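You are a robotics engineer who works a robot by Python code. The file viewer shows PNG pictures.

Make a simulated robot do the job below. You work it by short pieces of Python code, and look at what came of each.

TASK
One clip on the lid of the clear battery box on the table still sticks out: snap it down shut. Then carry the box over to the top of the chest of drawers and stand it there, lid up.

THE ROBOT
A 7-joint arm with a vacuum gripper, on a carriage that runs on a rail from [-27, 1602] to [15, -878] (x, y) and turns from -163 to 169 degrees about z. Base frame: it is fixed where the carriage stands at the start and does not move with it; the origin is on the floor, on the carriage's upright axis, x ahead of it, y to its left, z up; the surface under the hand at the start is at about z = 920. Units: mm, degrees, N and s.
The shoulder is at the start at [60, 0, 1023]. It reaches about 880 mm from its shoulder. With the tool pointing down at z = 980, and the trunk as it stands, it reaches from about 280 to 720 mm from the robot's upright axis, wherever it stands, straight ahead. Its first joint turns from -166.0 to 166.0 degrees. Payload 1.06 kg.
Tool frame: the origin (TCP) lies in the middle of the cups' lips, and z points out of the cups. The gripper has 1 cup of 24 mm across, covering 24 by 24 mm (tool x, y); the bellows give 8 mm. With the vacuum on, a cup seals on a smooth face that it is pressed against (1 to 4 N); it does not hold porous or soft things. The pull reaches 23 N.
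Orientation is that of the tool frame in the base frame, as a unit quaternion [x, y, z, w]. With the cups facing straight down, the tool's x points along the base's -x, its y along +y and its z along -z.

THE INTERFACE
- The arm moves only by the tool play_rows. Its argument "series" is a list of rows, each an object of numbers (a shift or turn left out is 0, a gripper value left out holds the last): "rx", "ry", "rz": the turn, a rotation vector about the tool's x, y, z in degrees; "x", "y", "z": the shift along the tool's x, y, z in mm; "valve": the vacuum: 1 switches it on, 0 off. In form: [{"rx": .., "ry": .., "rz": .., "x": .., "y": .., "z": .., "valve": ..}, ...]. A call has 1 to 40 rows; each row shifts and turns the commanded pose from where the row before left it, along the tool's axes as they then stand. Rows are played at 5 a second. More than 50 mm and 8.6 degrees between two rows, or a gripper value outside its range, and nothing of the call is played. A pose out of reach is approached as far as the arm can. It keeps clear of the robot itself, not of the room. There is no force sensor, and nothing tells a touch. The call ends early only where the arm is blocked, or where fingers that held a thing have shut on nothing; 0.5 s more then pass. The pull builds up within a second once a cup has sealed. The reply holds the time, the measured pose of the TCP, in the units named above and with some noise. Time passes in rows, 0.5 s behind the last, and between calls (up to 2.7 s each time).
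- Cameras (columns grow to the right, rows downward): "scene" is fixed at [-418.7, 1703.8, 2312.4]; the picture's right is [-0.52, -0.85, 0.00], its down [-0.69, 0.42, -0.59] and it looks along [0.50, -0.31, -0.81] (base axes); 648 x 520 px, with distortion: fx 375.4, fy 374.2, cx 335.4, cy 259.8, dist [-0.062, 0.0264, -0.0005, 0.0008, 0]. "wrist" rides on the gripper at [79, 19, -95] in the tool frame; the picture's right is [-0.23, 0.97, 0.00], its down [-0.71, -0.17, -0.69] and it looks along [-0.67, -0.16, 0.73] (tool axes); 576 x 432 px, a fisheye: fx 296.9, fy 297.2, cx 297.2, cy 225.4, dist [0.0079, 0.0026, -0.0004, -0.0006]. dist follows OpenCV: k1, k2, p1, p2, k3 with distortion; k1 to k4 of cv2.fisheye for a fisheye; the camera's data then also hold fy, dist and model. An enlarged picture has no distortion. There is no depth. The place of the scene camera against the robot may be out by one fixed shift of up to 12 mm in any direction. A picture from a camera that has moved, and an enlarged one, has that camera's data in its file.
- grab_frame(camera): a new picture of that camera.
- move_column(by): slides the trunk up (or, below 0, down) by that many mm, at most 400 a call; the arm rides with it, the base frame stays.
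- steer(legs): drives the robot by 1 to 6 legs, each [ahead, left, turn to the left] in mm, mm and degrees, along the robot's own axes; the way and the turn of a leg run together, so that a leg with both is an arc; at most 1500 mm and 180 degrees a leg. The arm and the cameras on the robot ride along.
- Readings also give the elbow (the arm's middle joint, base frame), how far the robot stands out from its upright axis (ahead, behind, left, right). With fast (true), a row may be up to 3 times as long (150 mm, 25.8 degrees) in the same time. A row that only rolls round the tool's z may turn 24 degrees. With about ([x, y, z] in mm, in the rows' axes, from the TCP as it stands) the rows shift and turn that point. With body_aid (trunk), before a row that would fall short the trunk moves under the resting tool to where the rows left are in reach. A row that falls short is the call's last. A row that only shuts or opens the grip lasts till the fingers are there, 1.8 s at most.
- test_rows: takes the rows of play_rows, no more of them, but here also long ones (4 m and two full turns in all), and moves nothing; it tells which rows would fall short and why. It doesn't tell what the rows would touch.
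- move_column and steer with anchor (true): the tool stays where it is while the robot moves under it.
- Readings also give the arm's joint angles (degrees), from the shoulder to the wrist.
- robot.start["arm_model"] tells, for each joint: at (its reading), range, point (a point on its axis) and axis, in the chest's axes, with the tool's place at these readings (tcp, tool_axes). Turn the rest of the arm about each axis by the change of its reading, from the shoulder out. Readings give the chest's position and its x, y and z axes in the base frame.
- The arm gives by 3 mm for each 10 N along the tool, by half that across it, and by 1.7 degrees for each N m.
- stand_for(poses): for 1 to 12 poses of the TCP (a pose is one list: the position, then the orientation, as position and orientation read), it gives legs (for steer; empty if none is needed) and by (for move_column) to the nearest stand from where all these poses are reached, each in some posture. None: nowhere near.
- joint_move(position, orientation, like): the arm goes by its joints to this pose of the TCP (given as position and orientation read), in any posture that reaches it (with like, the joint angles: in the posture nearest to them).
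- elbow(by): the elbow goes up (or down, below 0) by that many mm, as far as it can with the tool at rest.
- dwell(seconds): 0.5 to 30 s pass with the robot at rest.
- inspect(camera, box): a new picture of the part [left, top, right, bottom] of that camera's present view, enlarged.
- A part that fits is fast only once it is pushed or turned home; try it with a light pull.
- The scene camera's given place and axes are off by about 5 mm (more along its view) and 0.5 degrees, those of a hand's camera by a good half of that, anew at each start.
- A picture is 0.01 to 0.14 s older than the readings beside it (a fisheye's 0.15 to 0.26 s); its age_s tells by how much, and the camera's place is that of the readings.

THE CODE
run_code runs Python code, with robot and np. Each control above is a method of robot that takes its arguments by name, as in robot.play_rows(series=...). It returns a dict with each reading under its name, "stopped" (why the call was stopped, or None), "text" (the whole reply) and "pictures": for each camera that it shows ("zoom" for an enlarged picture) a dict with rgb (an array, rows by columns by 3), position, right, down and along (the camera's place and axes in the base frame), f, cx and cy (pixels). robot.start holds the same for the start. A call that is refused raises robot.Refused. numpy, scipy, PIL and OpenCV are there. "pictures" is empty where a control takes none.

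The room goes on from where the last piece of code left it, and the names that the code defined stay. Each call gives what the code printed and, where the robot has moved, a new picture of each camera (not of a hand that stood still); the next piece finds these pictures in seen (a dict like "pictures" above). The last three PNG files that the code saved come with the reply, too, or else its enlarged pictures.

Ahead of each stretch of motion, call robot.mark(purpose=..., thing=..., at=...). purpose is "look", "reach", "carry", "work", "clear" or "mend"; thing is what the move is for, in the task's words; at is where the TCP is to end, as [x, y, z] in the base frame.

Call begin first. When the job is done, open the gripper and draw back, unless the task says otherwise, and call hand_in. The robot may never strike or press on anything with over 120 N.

Request:
begin()

```text
The code runs in /workdir/runs/start0.
t: 0.0
position: [366.0, -249.7, 1199.1]
orientation: [0.001, 1.0, 0.0, 0.0]
joint angles: [43.7, 1.9, 4.6, 87.0, -0.1, 91.1, -39.1]
elbow: [93.6, -32.9, 1355.6]
trunk travel left (down, up): [-430.0, 160.0]
robot x, y, heading: [2.9, -2.0, 0.1]
stands out: [419.0, 223.0, 1814.0, 1090.0]
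chest position: [-0.6, 0.0, 1023.5]
chest axes: [[1.0, 0.0, 0.0], [0.0, 1.0, 0.0], [0.0, 0.0, 1.0]]
at 0 s; pictures: scene, wrist
```

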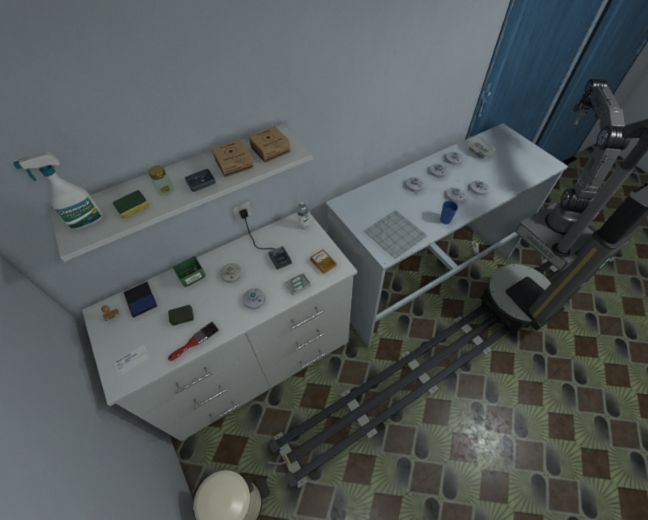

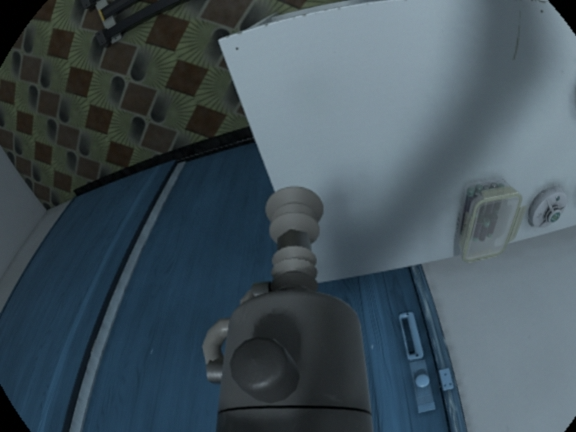

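```python
print(robot.start.keys())
print(robot.start['arm_model'])
for k,p in robot.start['pictures'].items():
    print(k,{a:b for a,b in p.items() if a!='rgb'})
r1=robot.inspect(camera='scene',box=[440,115,520,180])
r2=robot.inspect(camera='wrist',box=[440,170,550,275])
r3=robot.inspect(camera='scene',box=[70,190,370,420])
for r in (r1,r2,r3):
    print(r['text'])
    print({a:b for a,b in r['pictures']['zoom'].items() if a!='rgb'}, r['pictures']['zoom']['rgb'].shape)
```

```text
dict_keys(['stopped', 'text', 't', 'position', 'orientation', 'joint angles', 'elbow', 'trunk travel left (down, up)', 'robot x, y, heading', 'stands out', 'chest position', 'chest axes', 'pictures', 'arm_model'])
{'at': [43.74, 1.87, 4.58, 87.04, -0.13, 91.07, -39.12], 'range': [[-164.0, 164.0], [-84.0, 118.0], [-147.0, 147.0], [2.0, 147.0], [-164.0, 164.0], [-115.0, 115.0], [-172.0, 172.0]], 'point': [[60.0, 0.0, -163.7], [60.0, 0.0, 0.0], [62.3, -2.2, 99.4], [96.5, -30.8, 330.0], [182.1, -100.7, 369.1], [365.3, -250.0, 373.6], [365.4, -250.0, 303.6]], 'axis': [[0.0, 0.0, -1.0], [0.6914, 0.7224, 0.0], [0.0236, -0.0226, 0.9995], [0.6316, 0.7753, 0.0026], [0.7751, -0.6315, 0.019], [0.6316, 0.7753, 0.0003], [0.0005, 0.0001, -1.0]], 'slides': [False, False, False, False, False, False, False], 'tcp': [365.4, -250.0, 175.6], 'tool_axes': [[-1.0, 0.0009, -0.0005], [0.0009, 1.0, 0.0001], [0.0005, 0.0001, -1.0]]}
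scene {'position': array([-418.7, 1703.8, 2312.4]), 'right': array([-0.5224, -0.8527,  0.    ]), 'down': array([-0.6872,  0.421 , -0.5921]), 'along': array([ 0.5049, -0.3093, -0.8059]), 'f': 375.4, 'cx': 335.4, 'cy': 259.8, 'fy': 374.2, 'dist': array([-0.062 ,  0.0264, -0.0005,  0.0008,  0.    ]), 'model': 'radial', 'age_s': 0.023}
wrist {'position': array([ 287.5, -230.8, 1293.7]), 'right': array([ 2.371e-01,  9.715e-01, -4.000e-04]), 'down': array([ 0.7071, -0.1722,  0.6858]), 'along': array([ 0.6662, -0.1629, -0.7277]), 'f': 296.9, 'cx': 297.2, 'cy': 225.4, 'fy': 297.2, 'dist': array([ 0.0079,  0.0026, -0.0004, -0.0006]), 'model': 'fisheye', 'age_s': 0.205}
7.69 times; it has an f, cx and cy of its own
{'position': array([-418.7, 1703.8, 2312.4]), 'right': array([-0.5224, -0.8527,  0.    ]), 'down': array([-0.6872,  0.421 , -0.5921]), 'along': array([ 0.5049, -0.3093, -0.8059]), 'f': 2887.0, 'cx': -804.1, 'cy': 1139.0, 'age_s': 0.023} (520, 648, 3)
3.09 times; it has an f, cx and cy of its own
{'position': array([ 287.5, -230.8, 1293.7]), 'right': array([ 2.371e-01,  9.715e-01, -4.000e-04]), 'down': array([ 0.7071, -0.1722,  0.6858]), 'along': array([ 0.6662, -0.1629, -0.7277]), 'f': 918.9, 'cx': -478.5, 'cy': 300.1, 'age_s': 0.205} (576, 576, 3)
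2.09 times; it has an f, cx and cy of its own
{'position': array([-418.7, 1703.8, 2312.4]), 'right': array([-0.5224, -0.8527,  0.    ]), 'down': array([-0.6872,  0.421 , -0.5921]), 'along': array([ 0.5049, -0.3093, -0.8059]), 'f': 785.7, 'cx': 574.8, 'cy': 161.0, 'age_s': 0.023} (520, 648, 3)
at 0 s; pictures: 002_zoom.png, 003_zoom.png, 004_zoom.png
```

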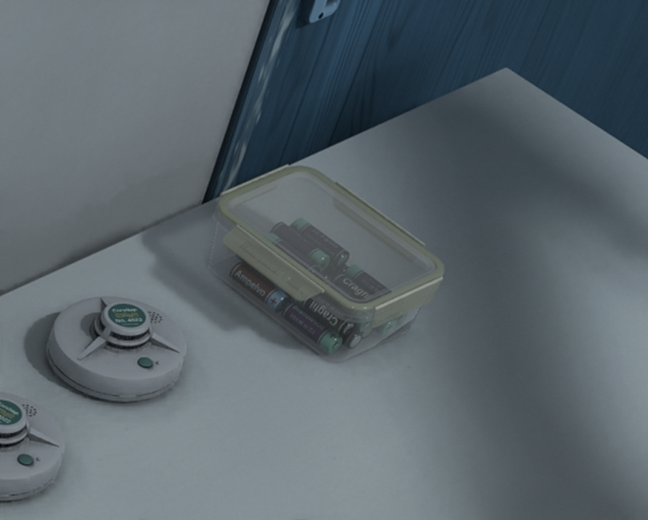

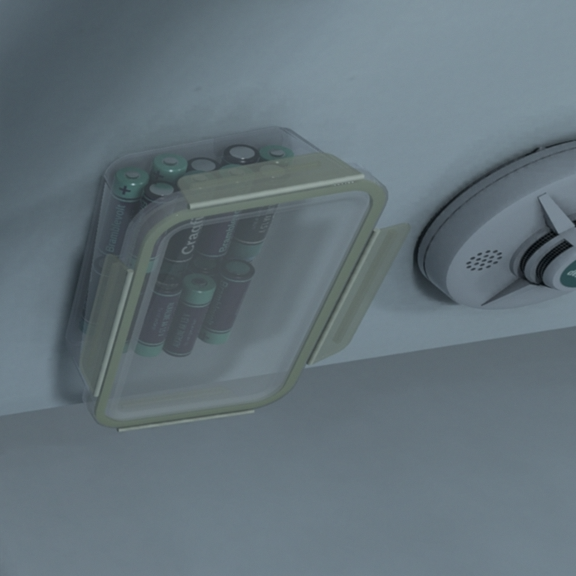

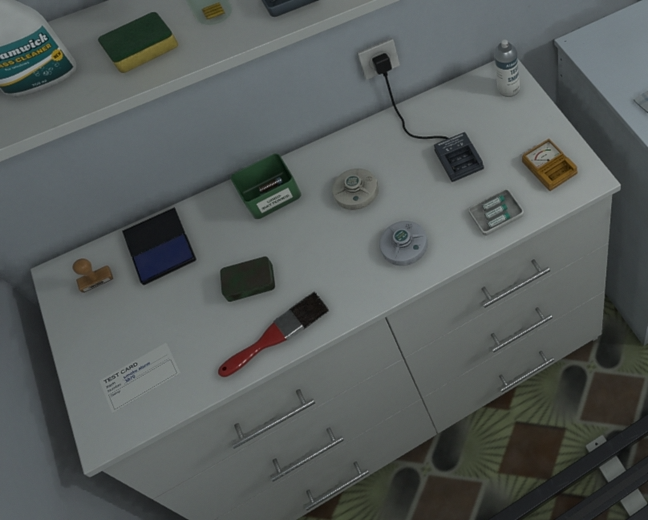

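```python
import cv2
from PIL import Image
from scipy.spatial.transform import Rotation as Rot
def ray(p,uv):
    u,v=uv
    f=p['f']; fy=p.get('fy',f)
    K=np.array([[f,0,p['cx']],[0,fy,p['cy']],[0,0,1.]])
    m=p.get('model')
    if m=='fisheye':
        x,y=cv2.fisheye.undistortPoints(np.array([[[u,v]]],float),K,np.array(p['dist'],float))[0,0]
    elif m=='radial':
        x,y=cv2.undistortPoints(np.array([[[u,v]]],float),K,np.array(p['dist'],float))[0,0]
    else:
        x,y=(u-p['cx'])/f,(v-p['cy'])/fy
    d=x*np.array(p['right'])+y*np.array(p['down'])+np.array(p['along'])
    return np.array(p['position'],float),d/np.linalg.norm(d)
def onz(p,uv,z):
    o,d=ray(p,uv); return o+d*(z-o[2])/d[2]
def tri(*obs):
    A=np.zeros((3,3));b=np.zeros(3);R=[]
    for p,uv in obs:
        o,d=ray(p,uv);M=np.eye(3)-np.outer(d,d);A+=M;b+=M@o;R.append((o,M))
    X=np.linalg.solve(A,b)
    return X.round(1),[round(float(np.linalg.norm(M@(X-o))),1) for o,M in R]
def proj(p,X):
    X=np.atleast_2d(np.array(X,float))-p['position']
    c=np.stack([X@p['right'],X@p['down'],X@p['along']],1)
    f=p['f']; fy=p.get('fy',f)
    K=np.array([[f,0,p['cx']],[0,fy,p['cy']],[0,0,1.]])
    m=p.get('model')
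    if m=='fisheye':
        return cv2.fisheye.projectPoints(c[None],np.zeros(3),np.zeros(3),K,np.array(p['dist'],float))[0][0]
    if m=='radial':
        return cv2.projectPoints(c,np.zeros(3),np.zeros(3),K,np.array(p['dist'],float))[0][:,0]
    return np.stack([f*c[:,0]/c[:,2]+p['cx'],fy*c[:,1]/c[:,2]+p['cy']],1)
def save(p,name,s=2,gain=1.6):
    im=np.clip(p['rgb'].astype(float)*gain,0,255).astype(np.uint8)
    Image.fromarray(cv2.resize(im,None,fx=s,fy=s,interpolation=cv2.INTER_CUBIC)).save(name)
S1=r1['pictures']['zoom'];W1=r2['pictures']['zoom'];S3=r3['pictures']['zoom']
S0=robot.start['pictures']['scene'];W0=robot.start['pictures']['wrist']
save(S1,'s1.png');save(W1,'w1.png')
S4=robot.inspect(camera='scene',box=[470,50,648,340])['pictures']['zoom']
save(S4,'s4.png',gain=2)
```

```text
at 0 s; pictures: s1.png, w1.png, s4.png
```

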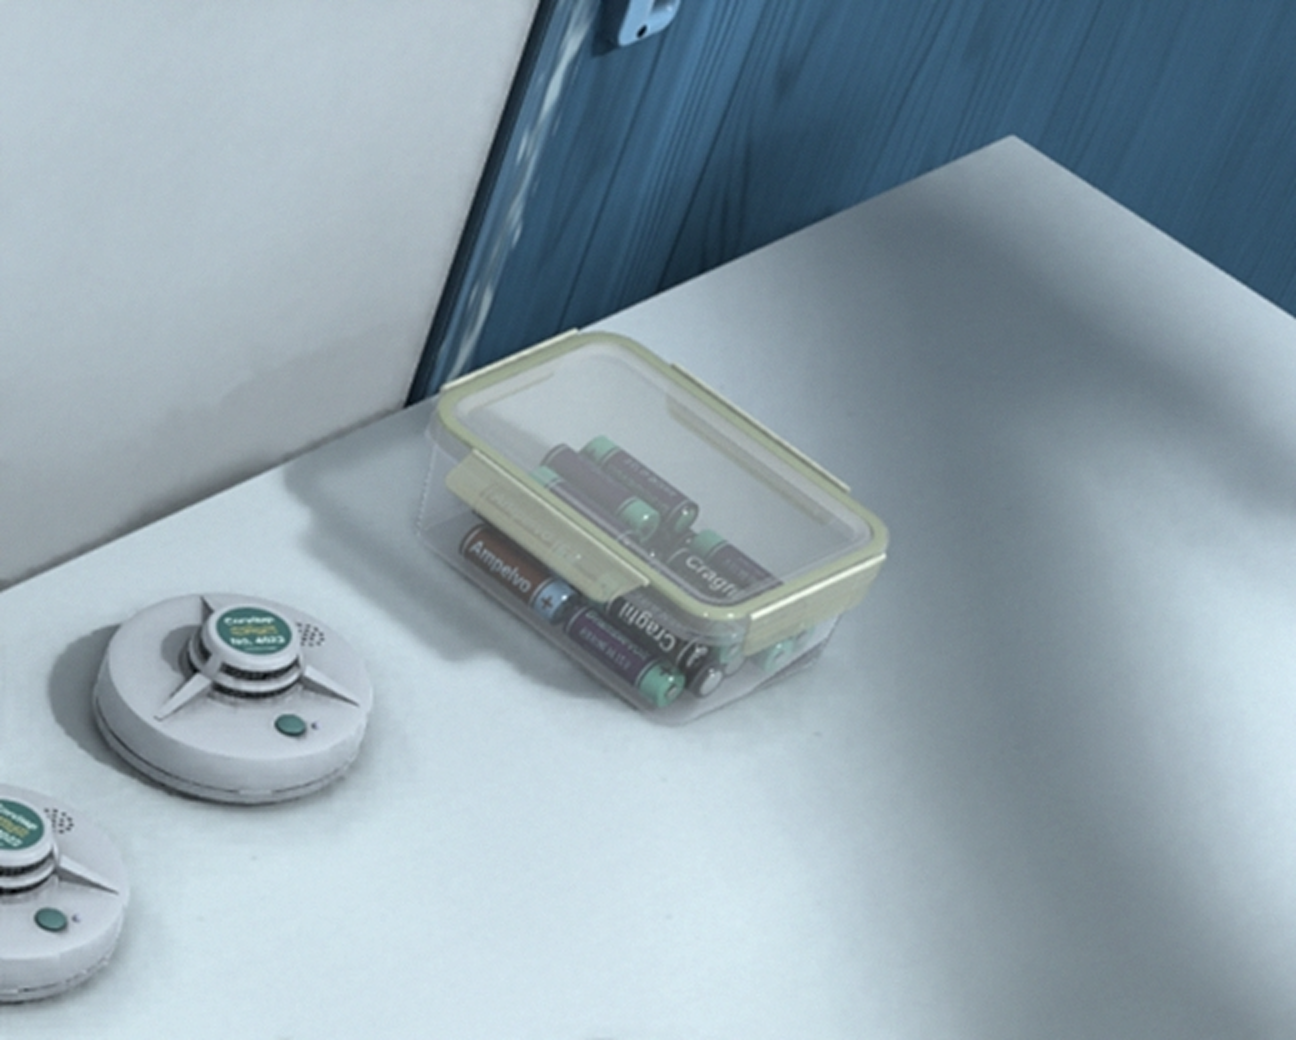

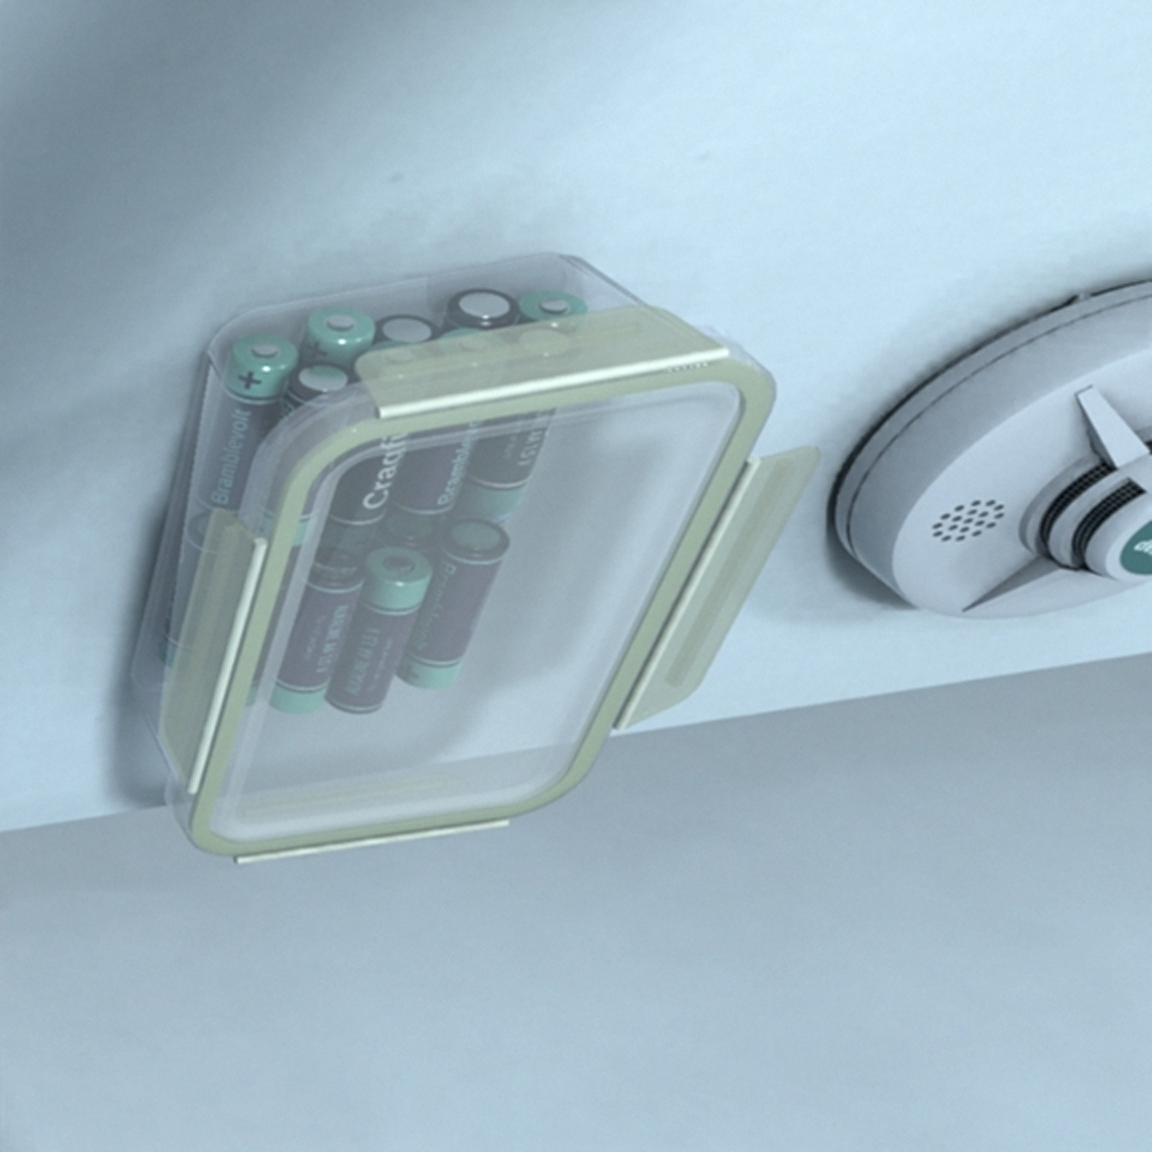

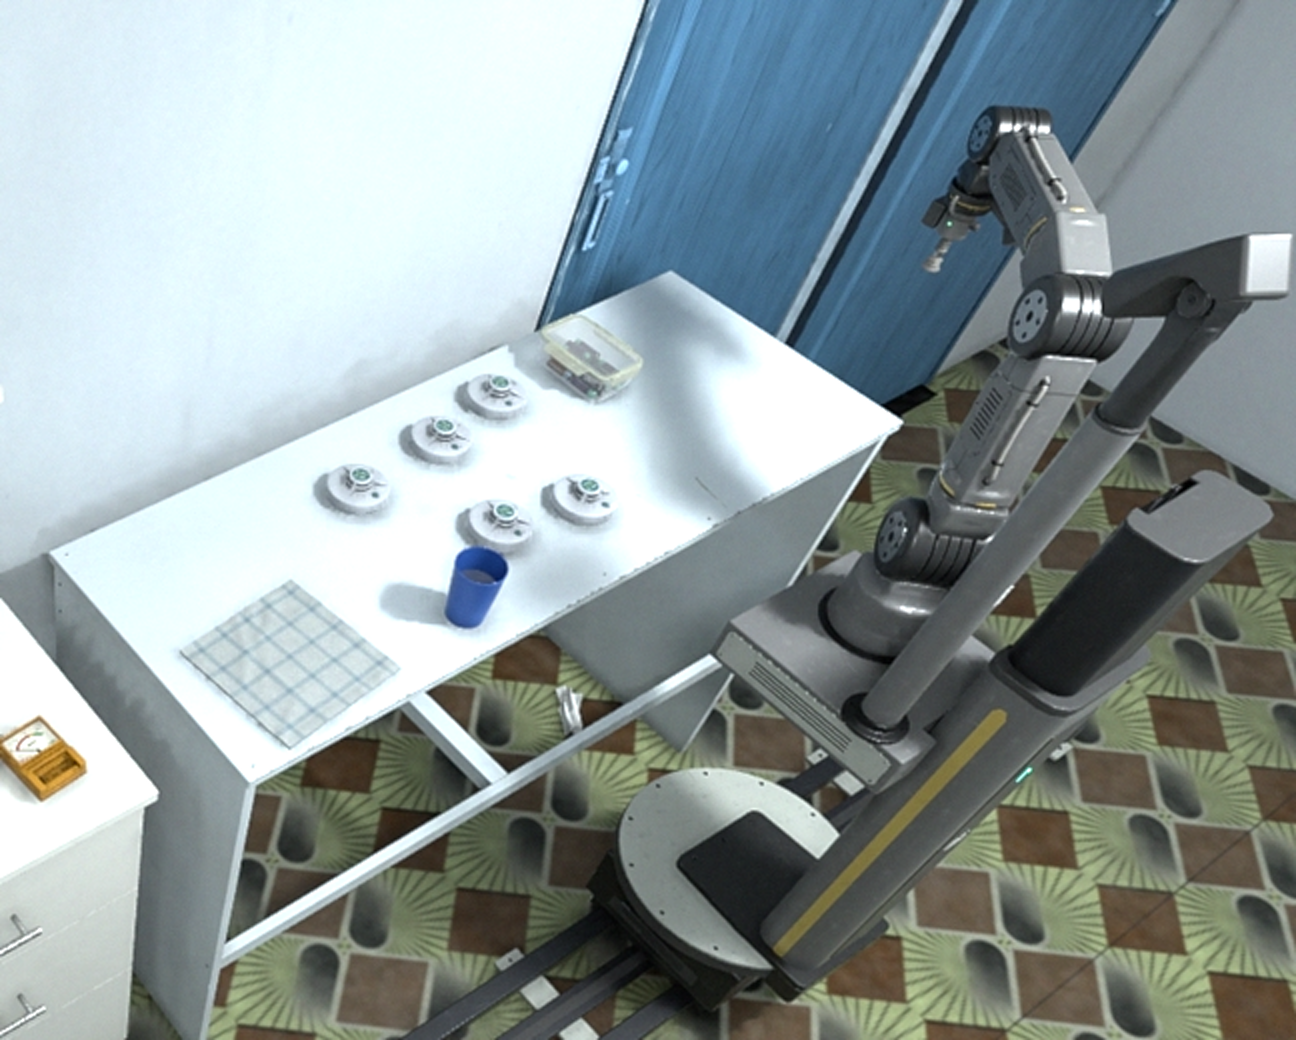

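```python
h=lambda u,v:((u-.5)/2,(v-.5)/2)
pts={'near-y':((379,414),(886,556)),'near+y':((727,352),(751,617)),'open-x':((755,459),(649,583)),'open+x':((620,727),(474,449)),
'far-y':((236,861),(578,330)),'far+y':((508,823),(443,388)),'opp-x':((261,539),(850,490)),'opp+x':((193,792),(672,365)),
'tip-x':((822,447),(618,607)),'tip+x':((692,698),(440,478))}
for k,(w,s) in pts.items():
    print(k,tri((W1,h(*w)),(S1,h(*s))), onz(W1,h(*w),975).round(1))
print('corner',tri((W0,(219,40)),(S4,h(903,424))), onz(W0,(219,40),920))
print('cup',proj(S4,robot.start['position'])*2)
for uv in [(903,424),(670,271),(50,552),(249,783)]: print(onz(S4,h(*uv),920))
for uv in [(210,345),(560,255),(135,680)]: print('base',onz(W1,h(*uv),920))
```

```text
near-y (array([605.6,  -2. , 971.5]), [6.1, 6.1]) [593.8  -6.8 975. ]
near+y (array([605.2,  66.8, 971.9]), [6.4, 6.4]) [593.3  60.5 975. ]
open-x (array([639.6,  84.1, 971.7]), [6.1, 6.1]) [627.2  77.4 975. ]
open+x (array([731.7,  84. , 971.9]), [6.2, 6.2]) [717.3  77.5 975. ]
far-y (array([766.8,  -2.6, 971.6]), [5.4, 5.4]) [752.4  -6.9 975. ]
far+y (array([766.7,  66.9, 971.7]), [5.5, 5.5]) [752.2  60.9 975. ]
opp-x (array([640.6, -19.4, 970.9]), [6.5, 6.5]) [626.8 -24.4 975. ]
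opp+x (array([733.1, -19. , 970.6]), [5.2, 5.2]) [718.6 -23.6 975. ]
tip-x (array([639.6,  99. , 969.1]), [4.4, 4.4]) [626.9  90.4 975. ]
tip+x (array([728.9, 102.2, 968. ]), [6.1, 6.1]) [709.7  91.4 975. ]
corner (array([ 316. , -331.4,  917.1]), [7.1, 7.1]) [ 309.23648434 -333.32226552  920.        ]
cup [[940.27386339 271.80886267]]
[ 320.82446655 -324.07649873  920.        ]
[ 824.6396482  -319.80761269  920.        ]
[ 797.90818346 1016.14495379  920.        ]
[ 297.31314023 1009.74276306  920.        ]
base [613.51704345 -13.99055753 920.        ]
base [605.30242971  61.8459692  920.        ]
base [735.67979885 -13.18754051 920.        ]
at 0 s; pictures: none, as the robot has not moved
```

```python
S5=robot.inspect(camera='scene',box=[290,250,400,360])['pictures']['zoom']
save(S5,'s5.png',gain=2)
save(S3,'s3.png',gain=1.7)
Wc=robot.inspect(camera='wrist',box=[225,170,365,310])['pictures']['zoom']
save(Wc,'wc.png',gain=1.9)
```

```text
at 0 s; pictures: s5.png, s3.png, wc.png
```

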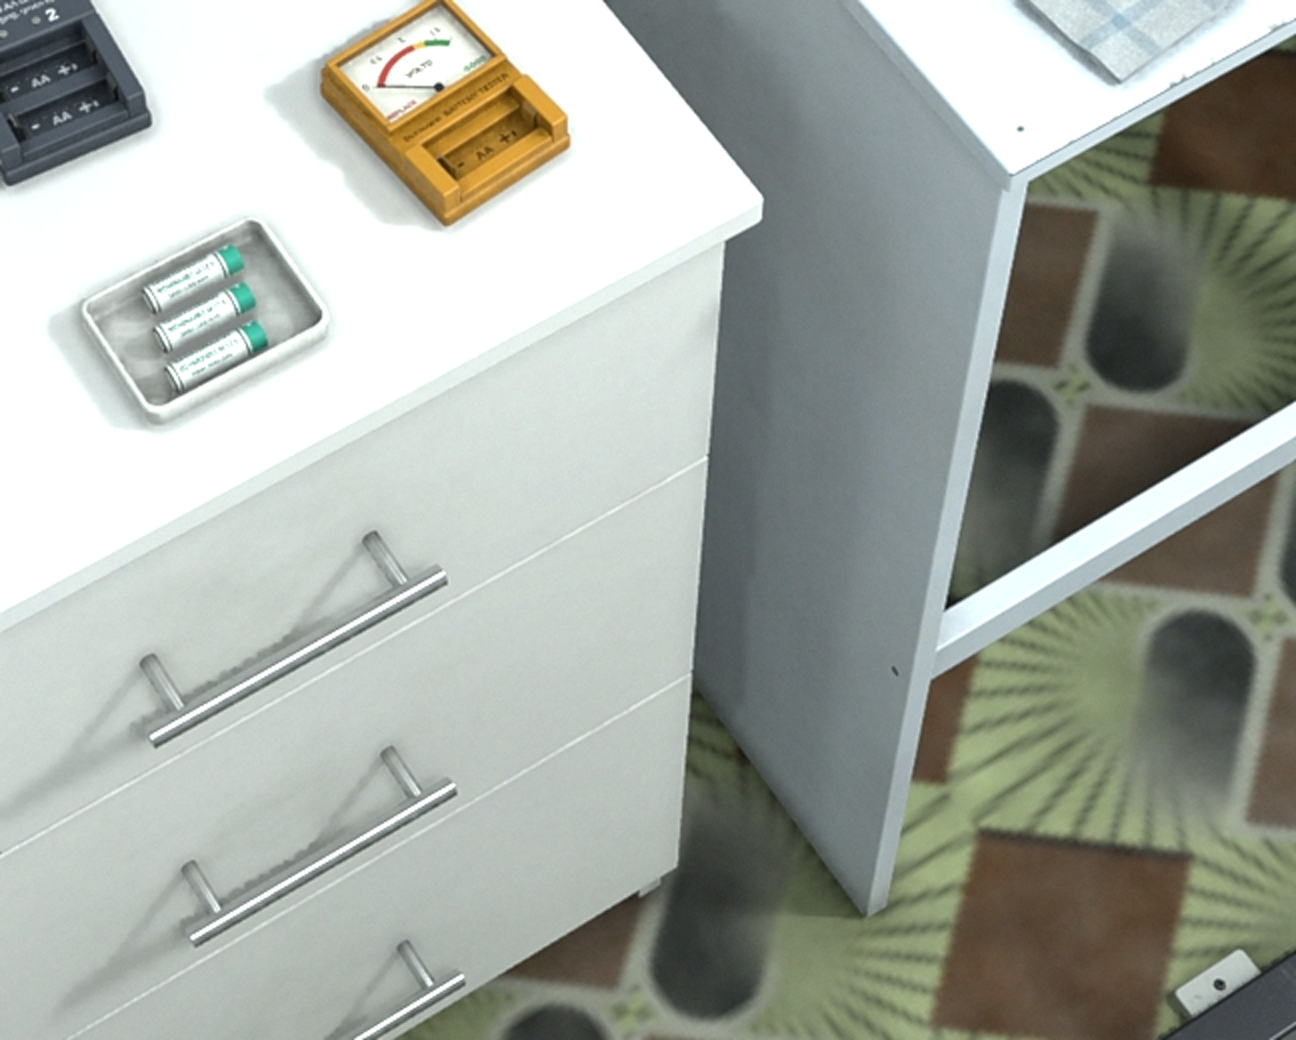

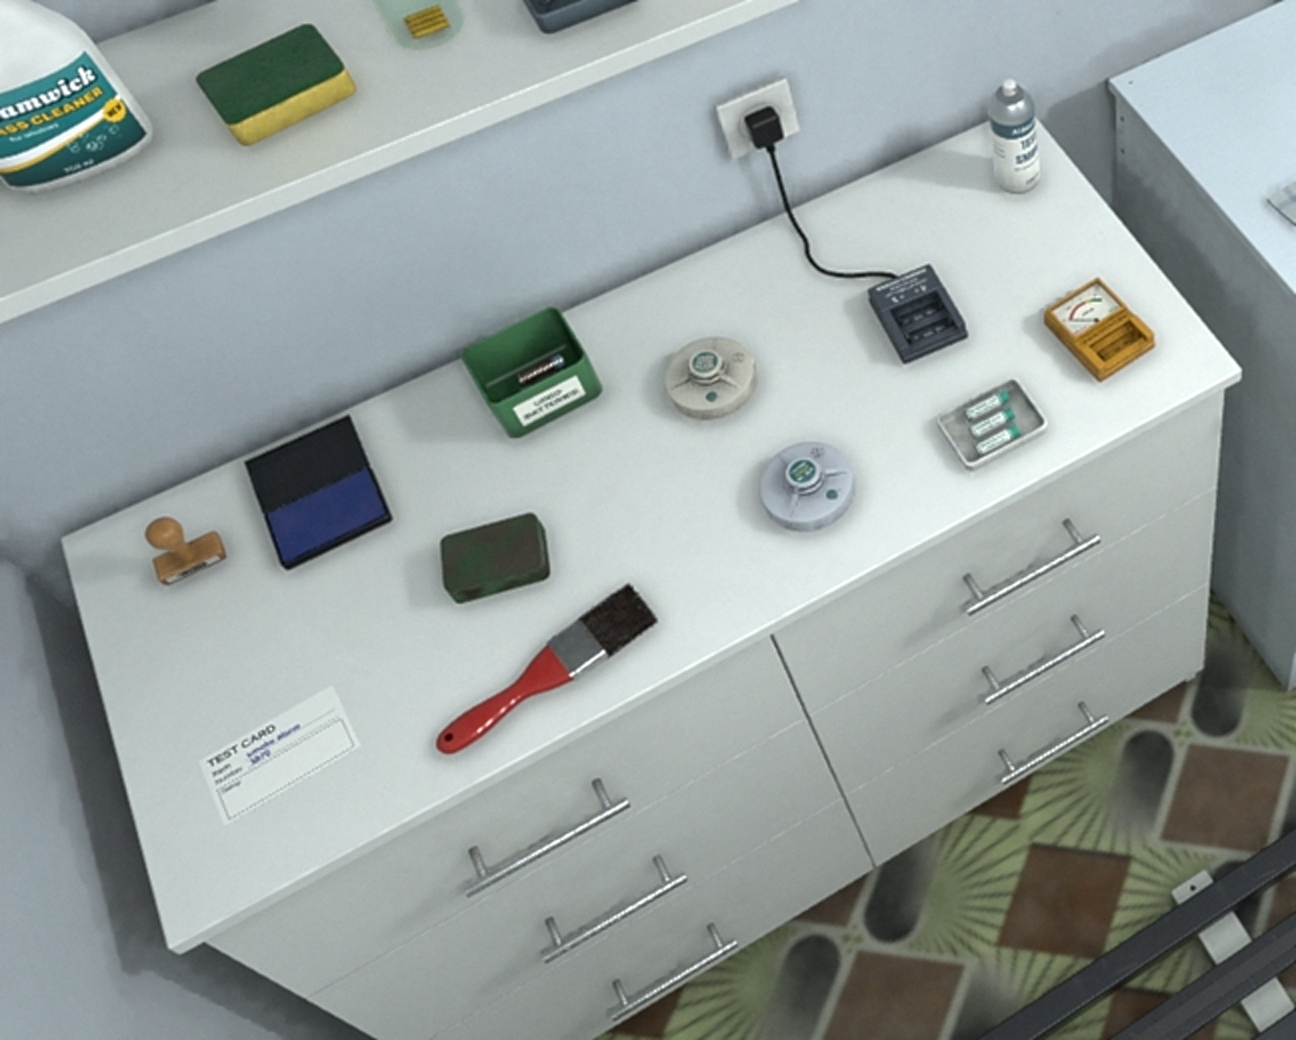

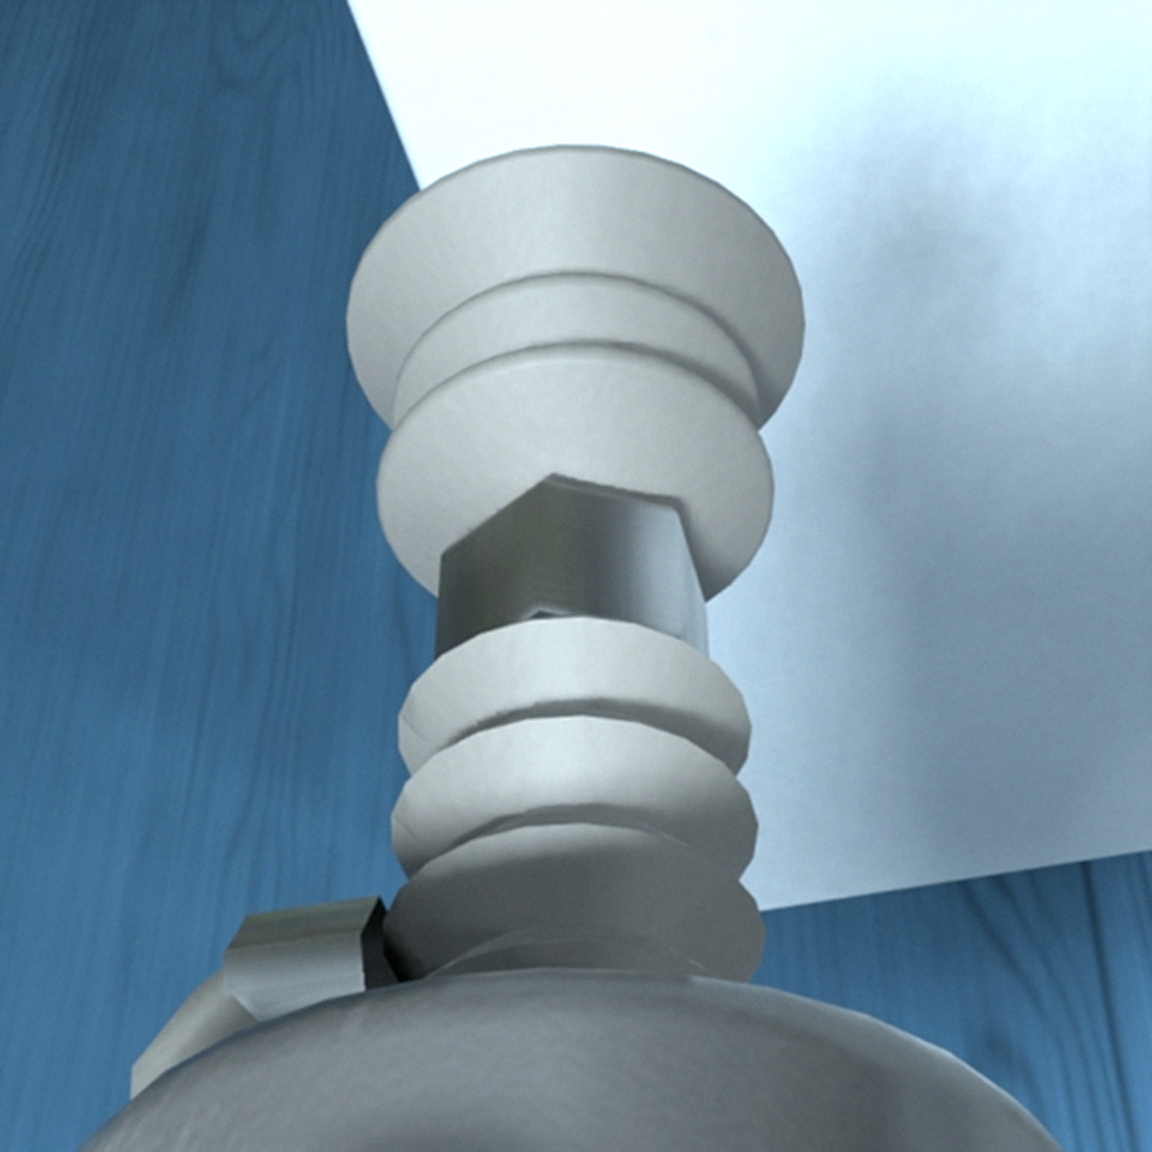

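```python
print('table foot',onz(S5,h(868,915),0),'top',onz(S5,h(1012,176),920))
print('chest foot',onz(S5,h(660,886),0))
for z in (0,30,60,90): print(z,'chest body bottom',onz(S5,h(677,866),z))
for z in (850,880,920,950,980): print(z,'corner',onz(S5,h(762,198),z).round(),'body',onz(S5,h(724,243),z-35).round(),[onz(S3,h(*uv),z).round()[:2] for uv in [(62,540),(168,950),(985,122)]])
def ortho(p,z,x0,x1,y0,y1,s=1.,gain=1.7,name='o.png',step=100):
    ys=np.arange(y1,y0,-1/s);xs=np.arange(x1,x0,-1/s)
    Y,X=np.meshgrid(ys,xs)
    uv=proj(p,np.stack([X.ravel(),Y.ravel(),np.full(X.size,z)],1)).astype(np.float32)
    im=cv2.remap(p['rgb'],uv[:,0].reshape(X.shape),uv[:,1].reshape(X.shape),cv2.INTER_CUBIC)
    im=np.ascontiguousarray(np.clip(im*float(gain),0,255).astype(np.uint8))
    for x in range(int(np.ceil(x0/step))*step,int(x1),step):
        r=int(round((x1-x)*s));cv2.line(im,(0,r),(im.shape[1],r),(255,0,0),1);cv2.putText(im,str(x),(2,r-2),0,.45,(255,0,0),1)
    for y in range(int(np.ceil(y0/step))*step,int(y1),step):
        c=int(round((y1-y)*s));cv2.line(im,(c,0),(c,im.shape[0]),(255,0,0),1);cv2.putText(im,str(y),(c+2,12),0,.45,(255,0,0),1)
    Image.fromarray(im).save(name);return im
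_=ortho(S3,920,250,900,1050,2350)
# cup check
Rt=Rot.from_quat(robot.start['orientation']).as_matrix();P=np.array(robot.start['position'])
a=np.linspace(0,2*np.pi,200)
c=proj(Wc,P+(Rt@np.stack([12*np.cos(a),12*np.sin(a),0*a])).T)*2+.5
print(c.min(0),c.max(0),'seen 346..805, top 145')
print(Rt.T@(Wc['position']-P), Wc['f'])
```

```text
table foot [ 311.00348609 1003.55863263    0.        ] top [ 296.30437489 1008.60425731  920.        ]
chest foot [4.04806151e+02 1.11552344e+03 4.54747351e-13]
0 chest body bottom [ 4.11185204e+02  1.09730855e+03 -4.54747351e-13]
30 chest body bottom [ 400.4186601  1105.17688545   30.        ]
60 chest body bottom [ 389.6521162  1113.04522292   60.        ]
90 chest body bottom [ 378.8855723  1120.91356039   90.        ]
850 corner [ 387. 1089.  850.] body [ 393. 1107.  815.] [array([ 852., 2263.]), array([ 363., 2253.]), array([ 878., 1156.])]
880 corner [ 371. 1102.  880.] body [ 377. 1119.  845.] [array([ 826., 2251.]), array([ 347., 2242.]), array([ 851., 1168.])]
920 corner [ 349. 1119.  920.] body [ 355. 1135.  885.] [array([ 791., 2236.]), array([ 325., 2227.]), array([ 816., 1183.])]
950 corner [ 332. 1131.  950.] body [ 339. 1146.  915.] [array([ 765., 2225.]), array([ 309., 2216.]), array([ 789., 1194.])]
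980 corner [ 316. 1144.  980.] body [ 323. 1158.  945.] [array([ 739., 2213.]), array([ 293., 2205.]), array([ 762., 1205.])]
[374.23184058 152.9323283 ] [826.49341188 498.07457681] seen 346..805, top 145
[ 78.53764296  18.74296236 -94.6       ] 1167.8
at 0 s; pictures: o.png
```

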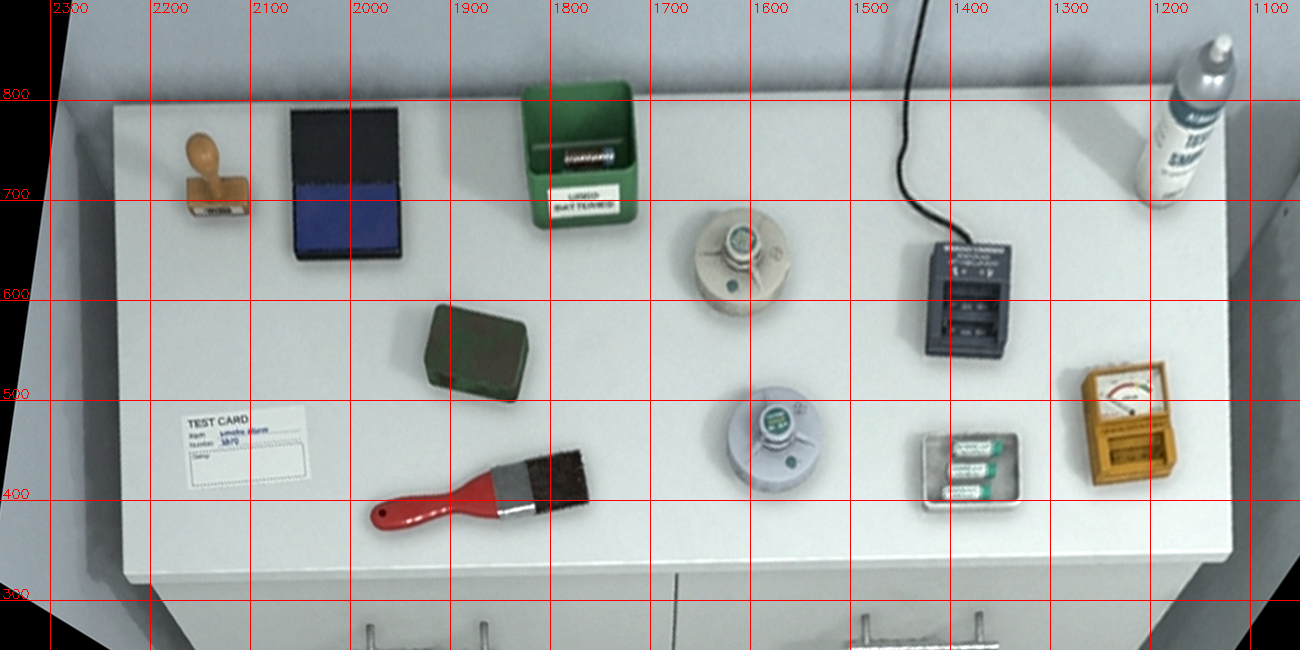

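```python
def onx(p,uv,x):
    o,d=ray(p,uv); return o+d*(x-o[0])/d[0]
for xw in (850,880):
    b=onx(S0,(287,123),xw);print('shelf back',b.round(),'front',onz(S0,(312,156),b[2]).round(),onz(S0,(61,258),b[2]).round())
RD=Rot.from_quat([0,1,0,0])
def tilt(a,yaw=0): return Rot.from_euler('z',yaw,degrees=True)*Rot.from_euler('x',-a,degrees=True)*RD
print(tilt(20).apply([0,0,1]))
cmdP=np.array(robot.start['position'],float);cmdR=Rot.from_quat(robot.start['orientation'])
def mkrows(poses,P=None,R=None):
    P=cmdP if P is None else P;R=cmdR if R is None else R;rows=[]
    for q in poses:
        p,r=np.array(q[0],float),q[1]
        d=R.inv().apply(p-P);w=(R.inv()*r).as_rotvec(degrees=True)
        row=dict(x=d[0],y=d[1],z=d[2],rx=w[0],ry=w[1],rz=w[2]);row={k:round(float(v),3) for k,v in row.items()}
        if len(q)>2: row['valve']=q[2]
        rows.append(row);P,R=p,r
    return rows
def bez(ctrl,R0,R1,n,ease=True):
    ctrl=[np.array(c,float) for c in ctrl]
    def B(t):
        c=ctrl
        while len(c)>1: c=[(1-t)*a+t*b for a,b in zip(c,c[1:])]
        return c[0]
    ts=np.linspace(0,1,400);Q=np.array([B(t) for t in ts]);L=np.r_[0,np.cumsum(np.linalg.norm(np.diff(Q,axis=0),axis=1))]
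    w=(R0.inv()*R1).as_rotvec();out=[]
    for i in range(1,n+1):
        s=i/n
        if ease: s=s*s*(3-2*s)
        out.append((B(np.interp(s*L[-1],L,ts)),R0*Rot.from_rotvec(w*s)))
    return out
def play(poses,**k):
    global cmdP,cmdR,last
    last=robot.play_rows(series=mkrows(poses),**k)
    cmdP,cmdR=np.array(poses[-1][0],float),poses[-1][1]
    print(last['text']);print('cmd',cmdP.round(1),'err',(np.array(last['position'])-cmdP).round(1),(cmdR.inv()*Rot.from_quat(last['orientation'])).as_rotvec(degrees=True).round(2))
    return last
path=bez([cmdP,[640,80,1130],[675,103,1005]],cmdR,tilt(20),20)
print(robot.test_rows(series=mkrows(path+[([680,100,965],tilt(20)),([680,90,948],tilt(20))]))['text'])
```

```text
shelf back [ 850. 1161. 1410.] front [ 608. 1179. 1410.] [ 594. 2075. 1410.]
shelf back [ 880. 1148. 1389.] front [ 632. 1166. 1389.] [ 617. 2084. 1389.]
[ 0.         -0.34202014 -0.93969262]
every row is in reach
at 0 s; pictures: scene, wrist
```

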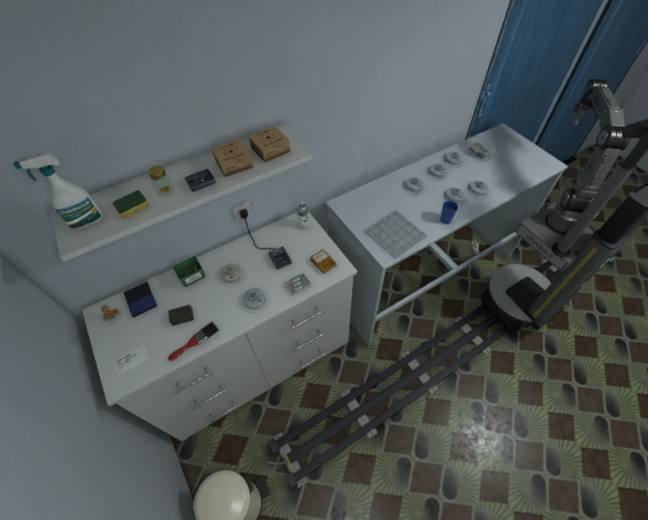

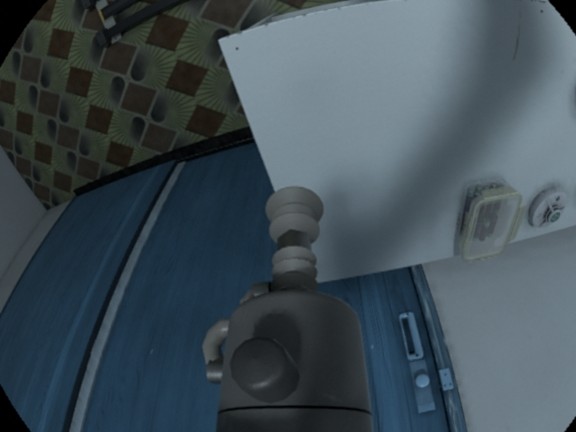

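```python
robot.mark(purpose='reach',thing='the open clip on the lid of the battery box',at=[675,103,1005])
play(path)
W2=robot.inspect(camera='wrist',box=[110,60,370,320])['pictures']['zoom'];save(W2,'w2.png',gain=1.9)
S2=robot.inspect(camera='scene',box=[440,115,520,180])['pictures']['zoom'];save(S2,'s2.png',gain=1.9)
```

```text
t: 4.5
position: [672.8, 103.0, 1004.2]
orientation: [-0.001, 0.985, -0.172, -0.001]
joint angles: [-9.3, 54.0, 16.3, 42.8, -31.7, 91.6, 20.9]
elbow: [343.6, 56.8, 1189.2]
joints allow a turn about the tool's z of: [160.0, -200.0]
trunk travel left (down, up): [-430.0, 160.0]
robot x, y, heading: [2.9, -2.0, 0.1]
stands out: [723.0, 223.0, 1814.0, 1090.0]
chest position: [-0.6, 0.0, 1023.5]
chest axes: [[1.0, 0.0, 0.0], [0.0, 1.0, 0.0], [0.0, 0.0, 1.0]]
cmd [ 675.  103. 1005.] err [-2.2  0.  -0.8] [-0.19  0.09 -0.13]
at 4 s; pictures: scene, wrist, w2.png, s2.png
```

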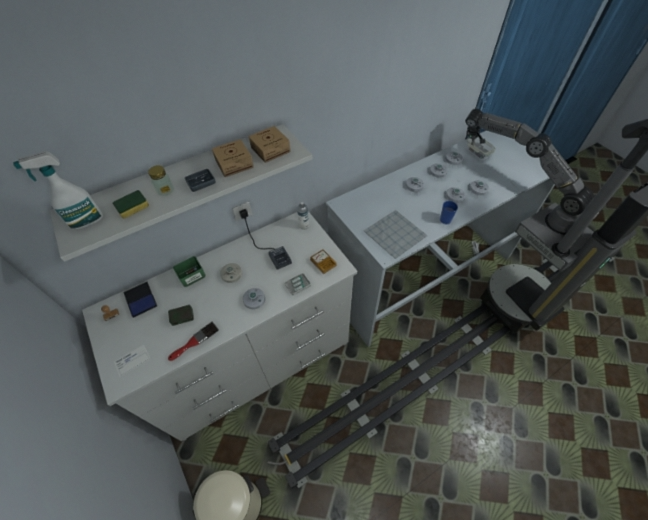

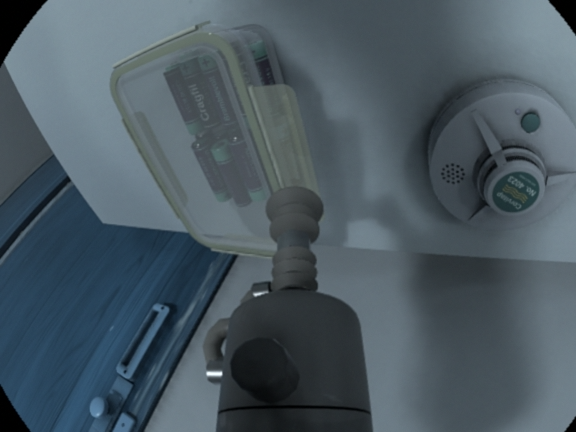

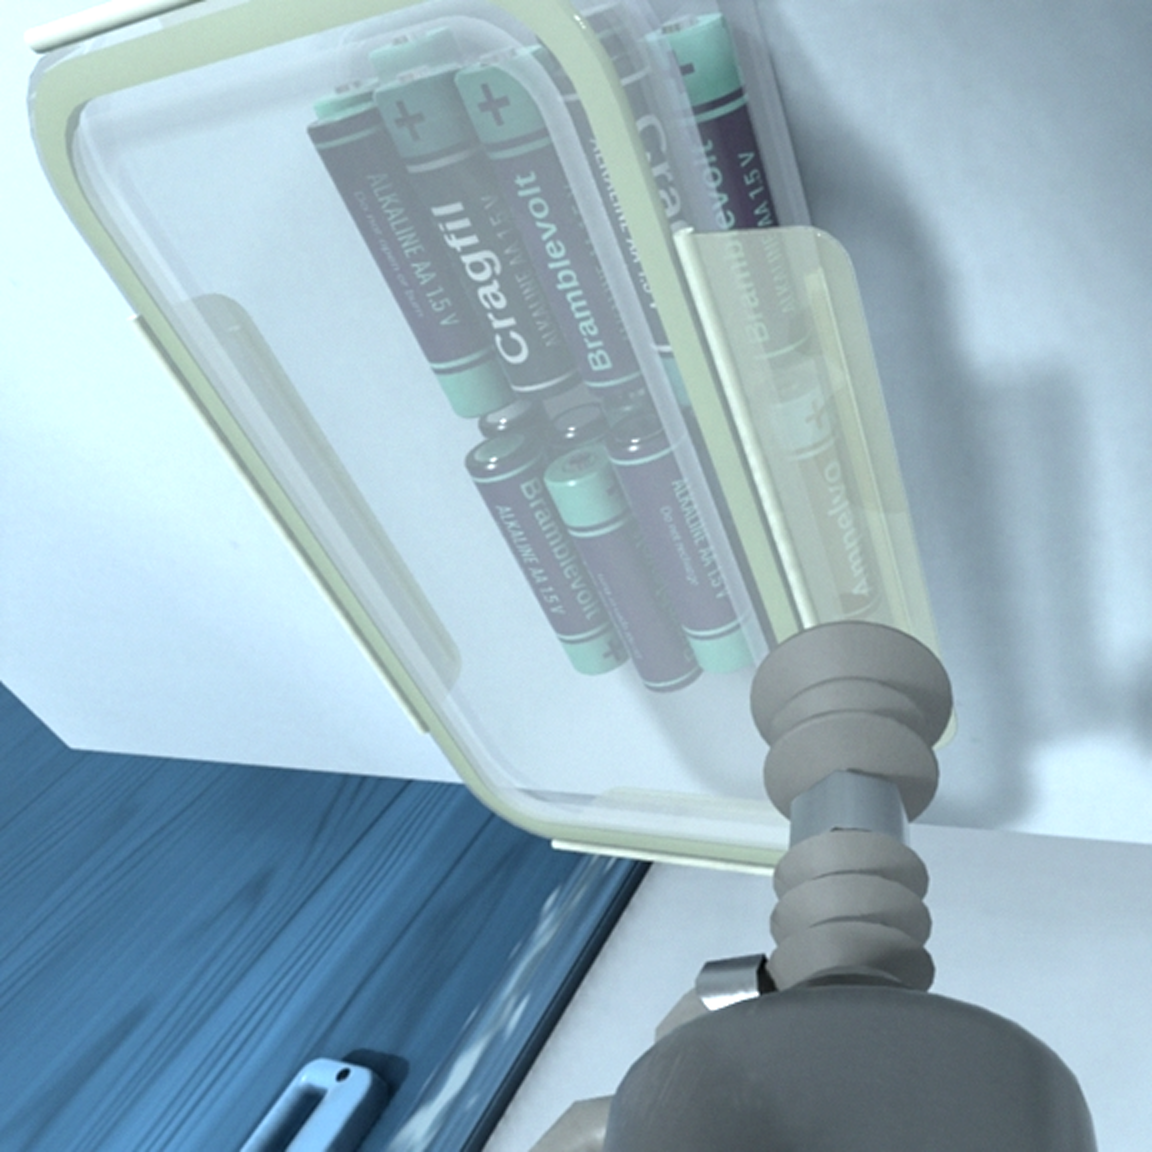

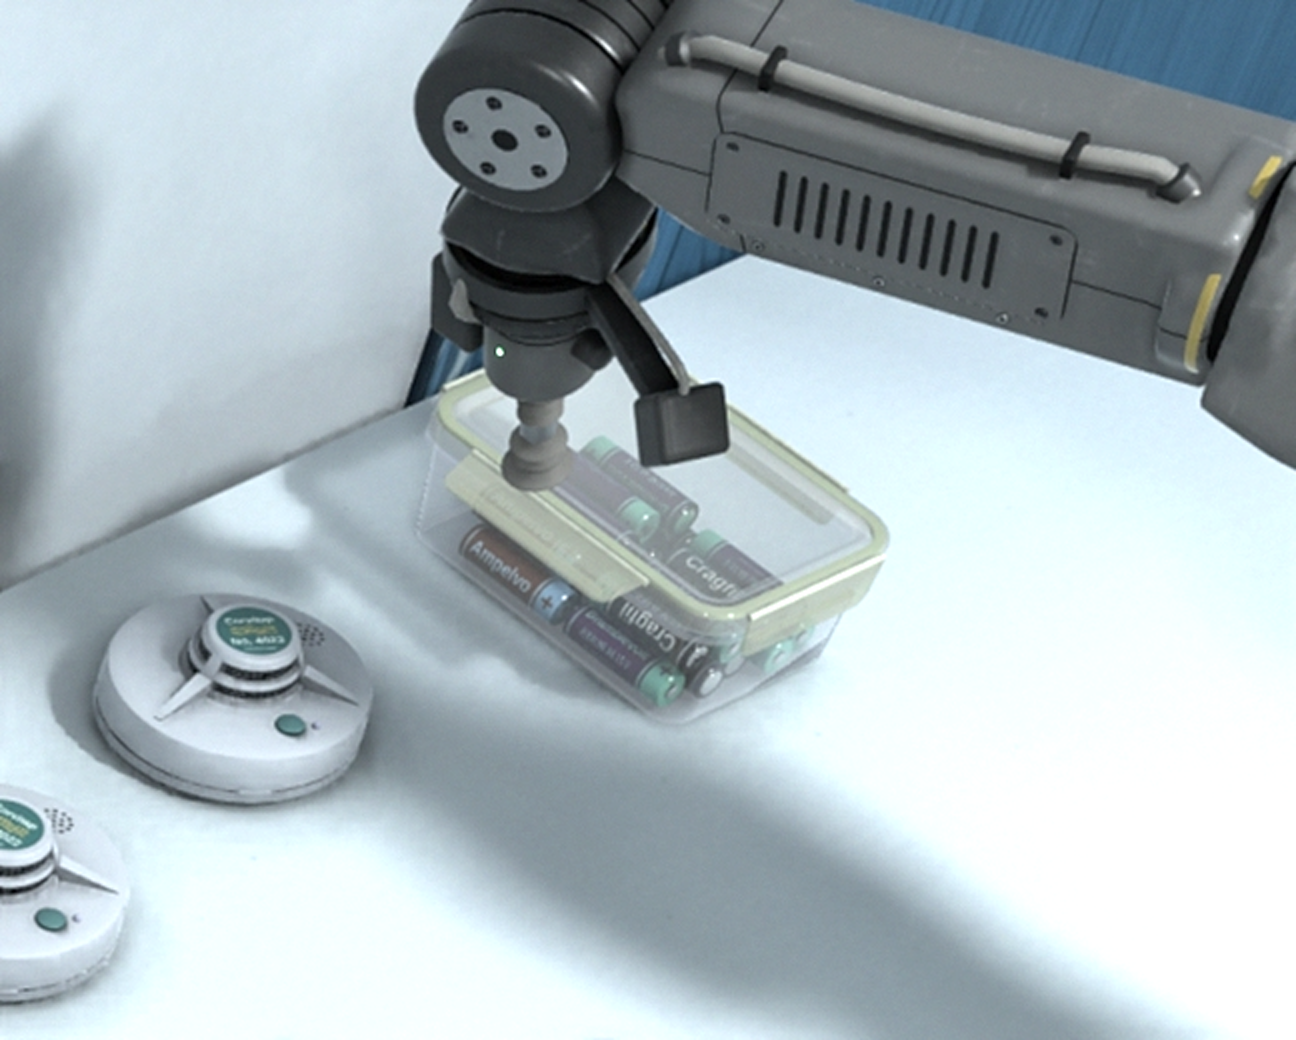

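```python
g=robot.inspect(camera='wrist',box=[100,15,350,265]);W3=g['pictures']['zoom'];save(W3,'w3.png',gain=1.7)
print(g['text'],g.keys())
print(W2['position'],W3['position'],seen['wrist']['position'])
g=robot.grab_frame(camera='wrist');print(g['text'])
W3b=robot.inspect(camera='wrist',box=[225,60,325,160])['pictures']['zoom'];save(W3b,'w3b.png',gain=1.7)
```

```text
1.61 times; it has an f, cx and cy of its own dict_keys(['stopped', 'text', '1.61 times; it has an f, cx and cy of its own', 'pictures'])
[ 596.8  153.4 1085.6] [ 596.8  153.4 1085.6] [ 596.8  153.4 1085.6]
taken
at 4 s; pictures: w3.png, w3b.png
```

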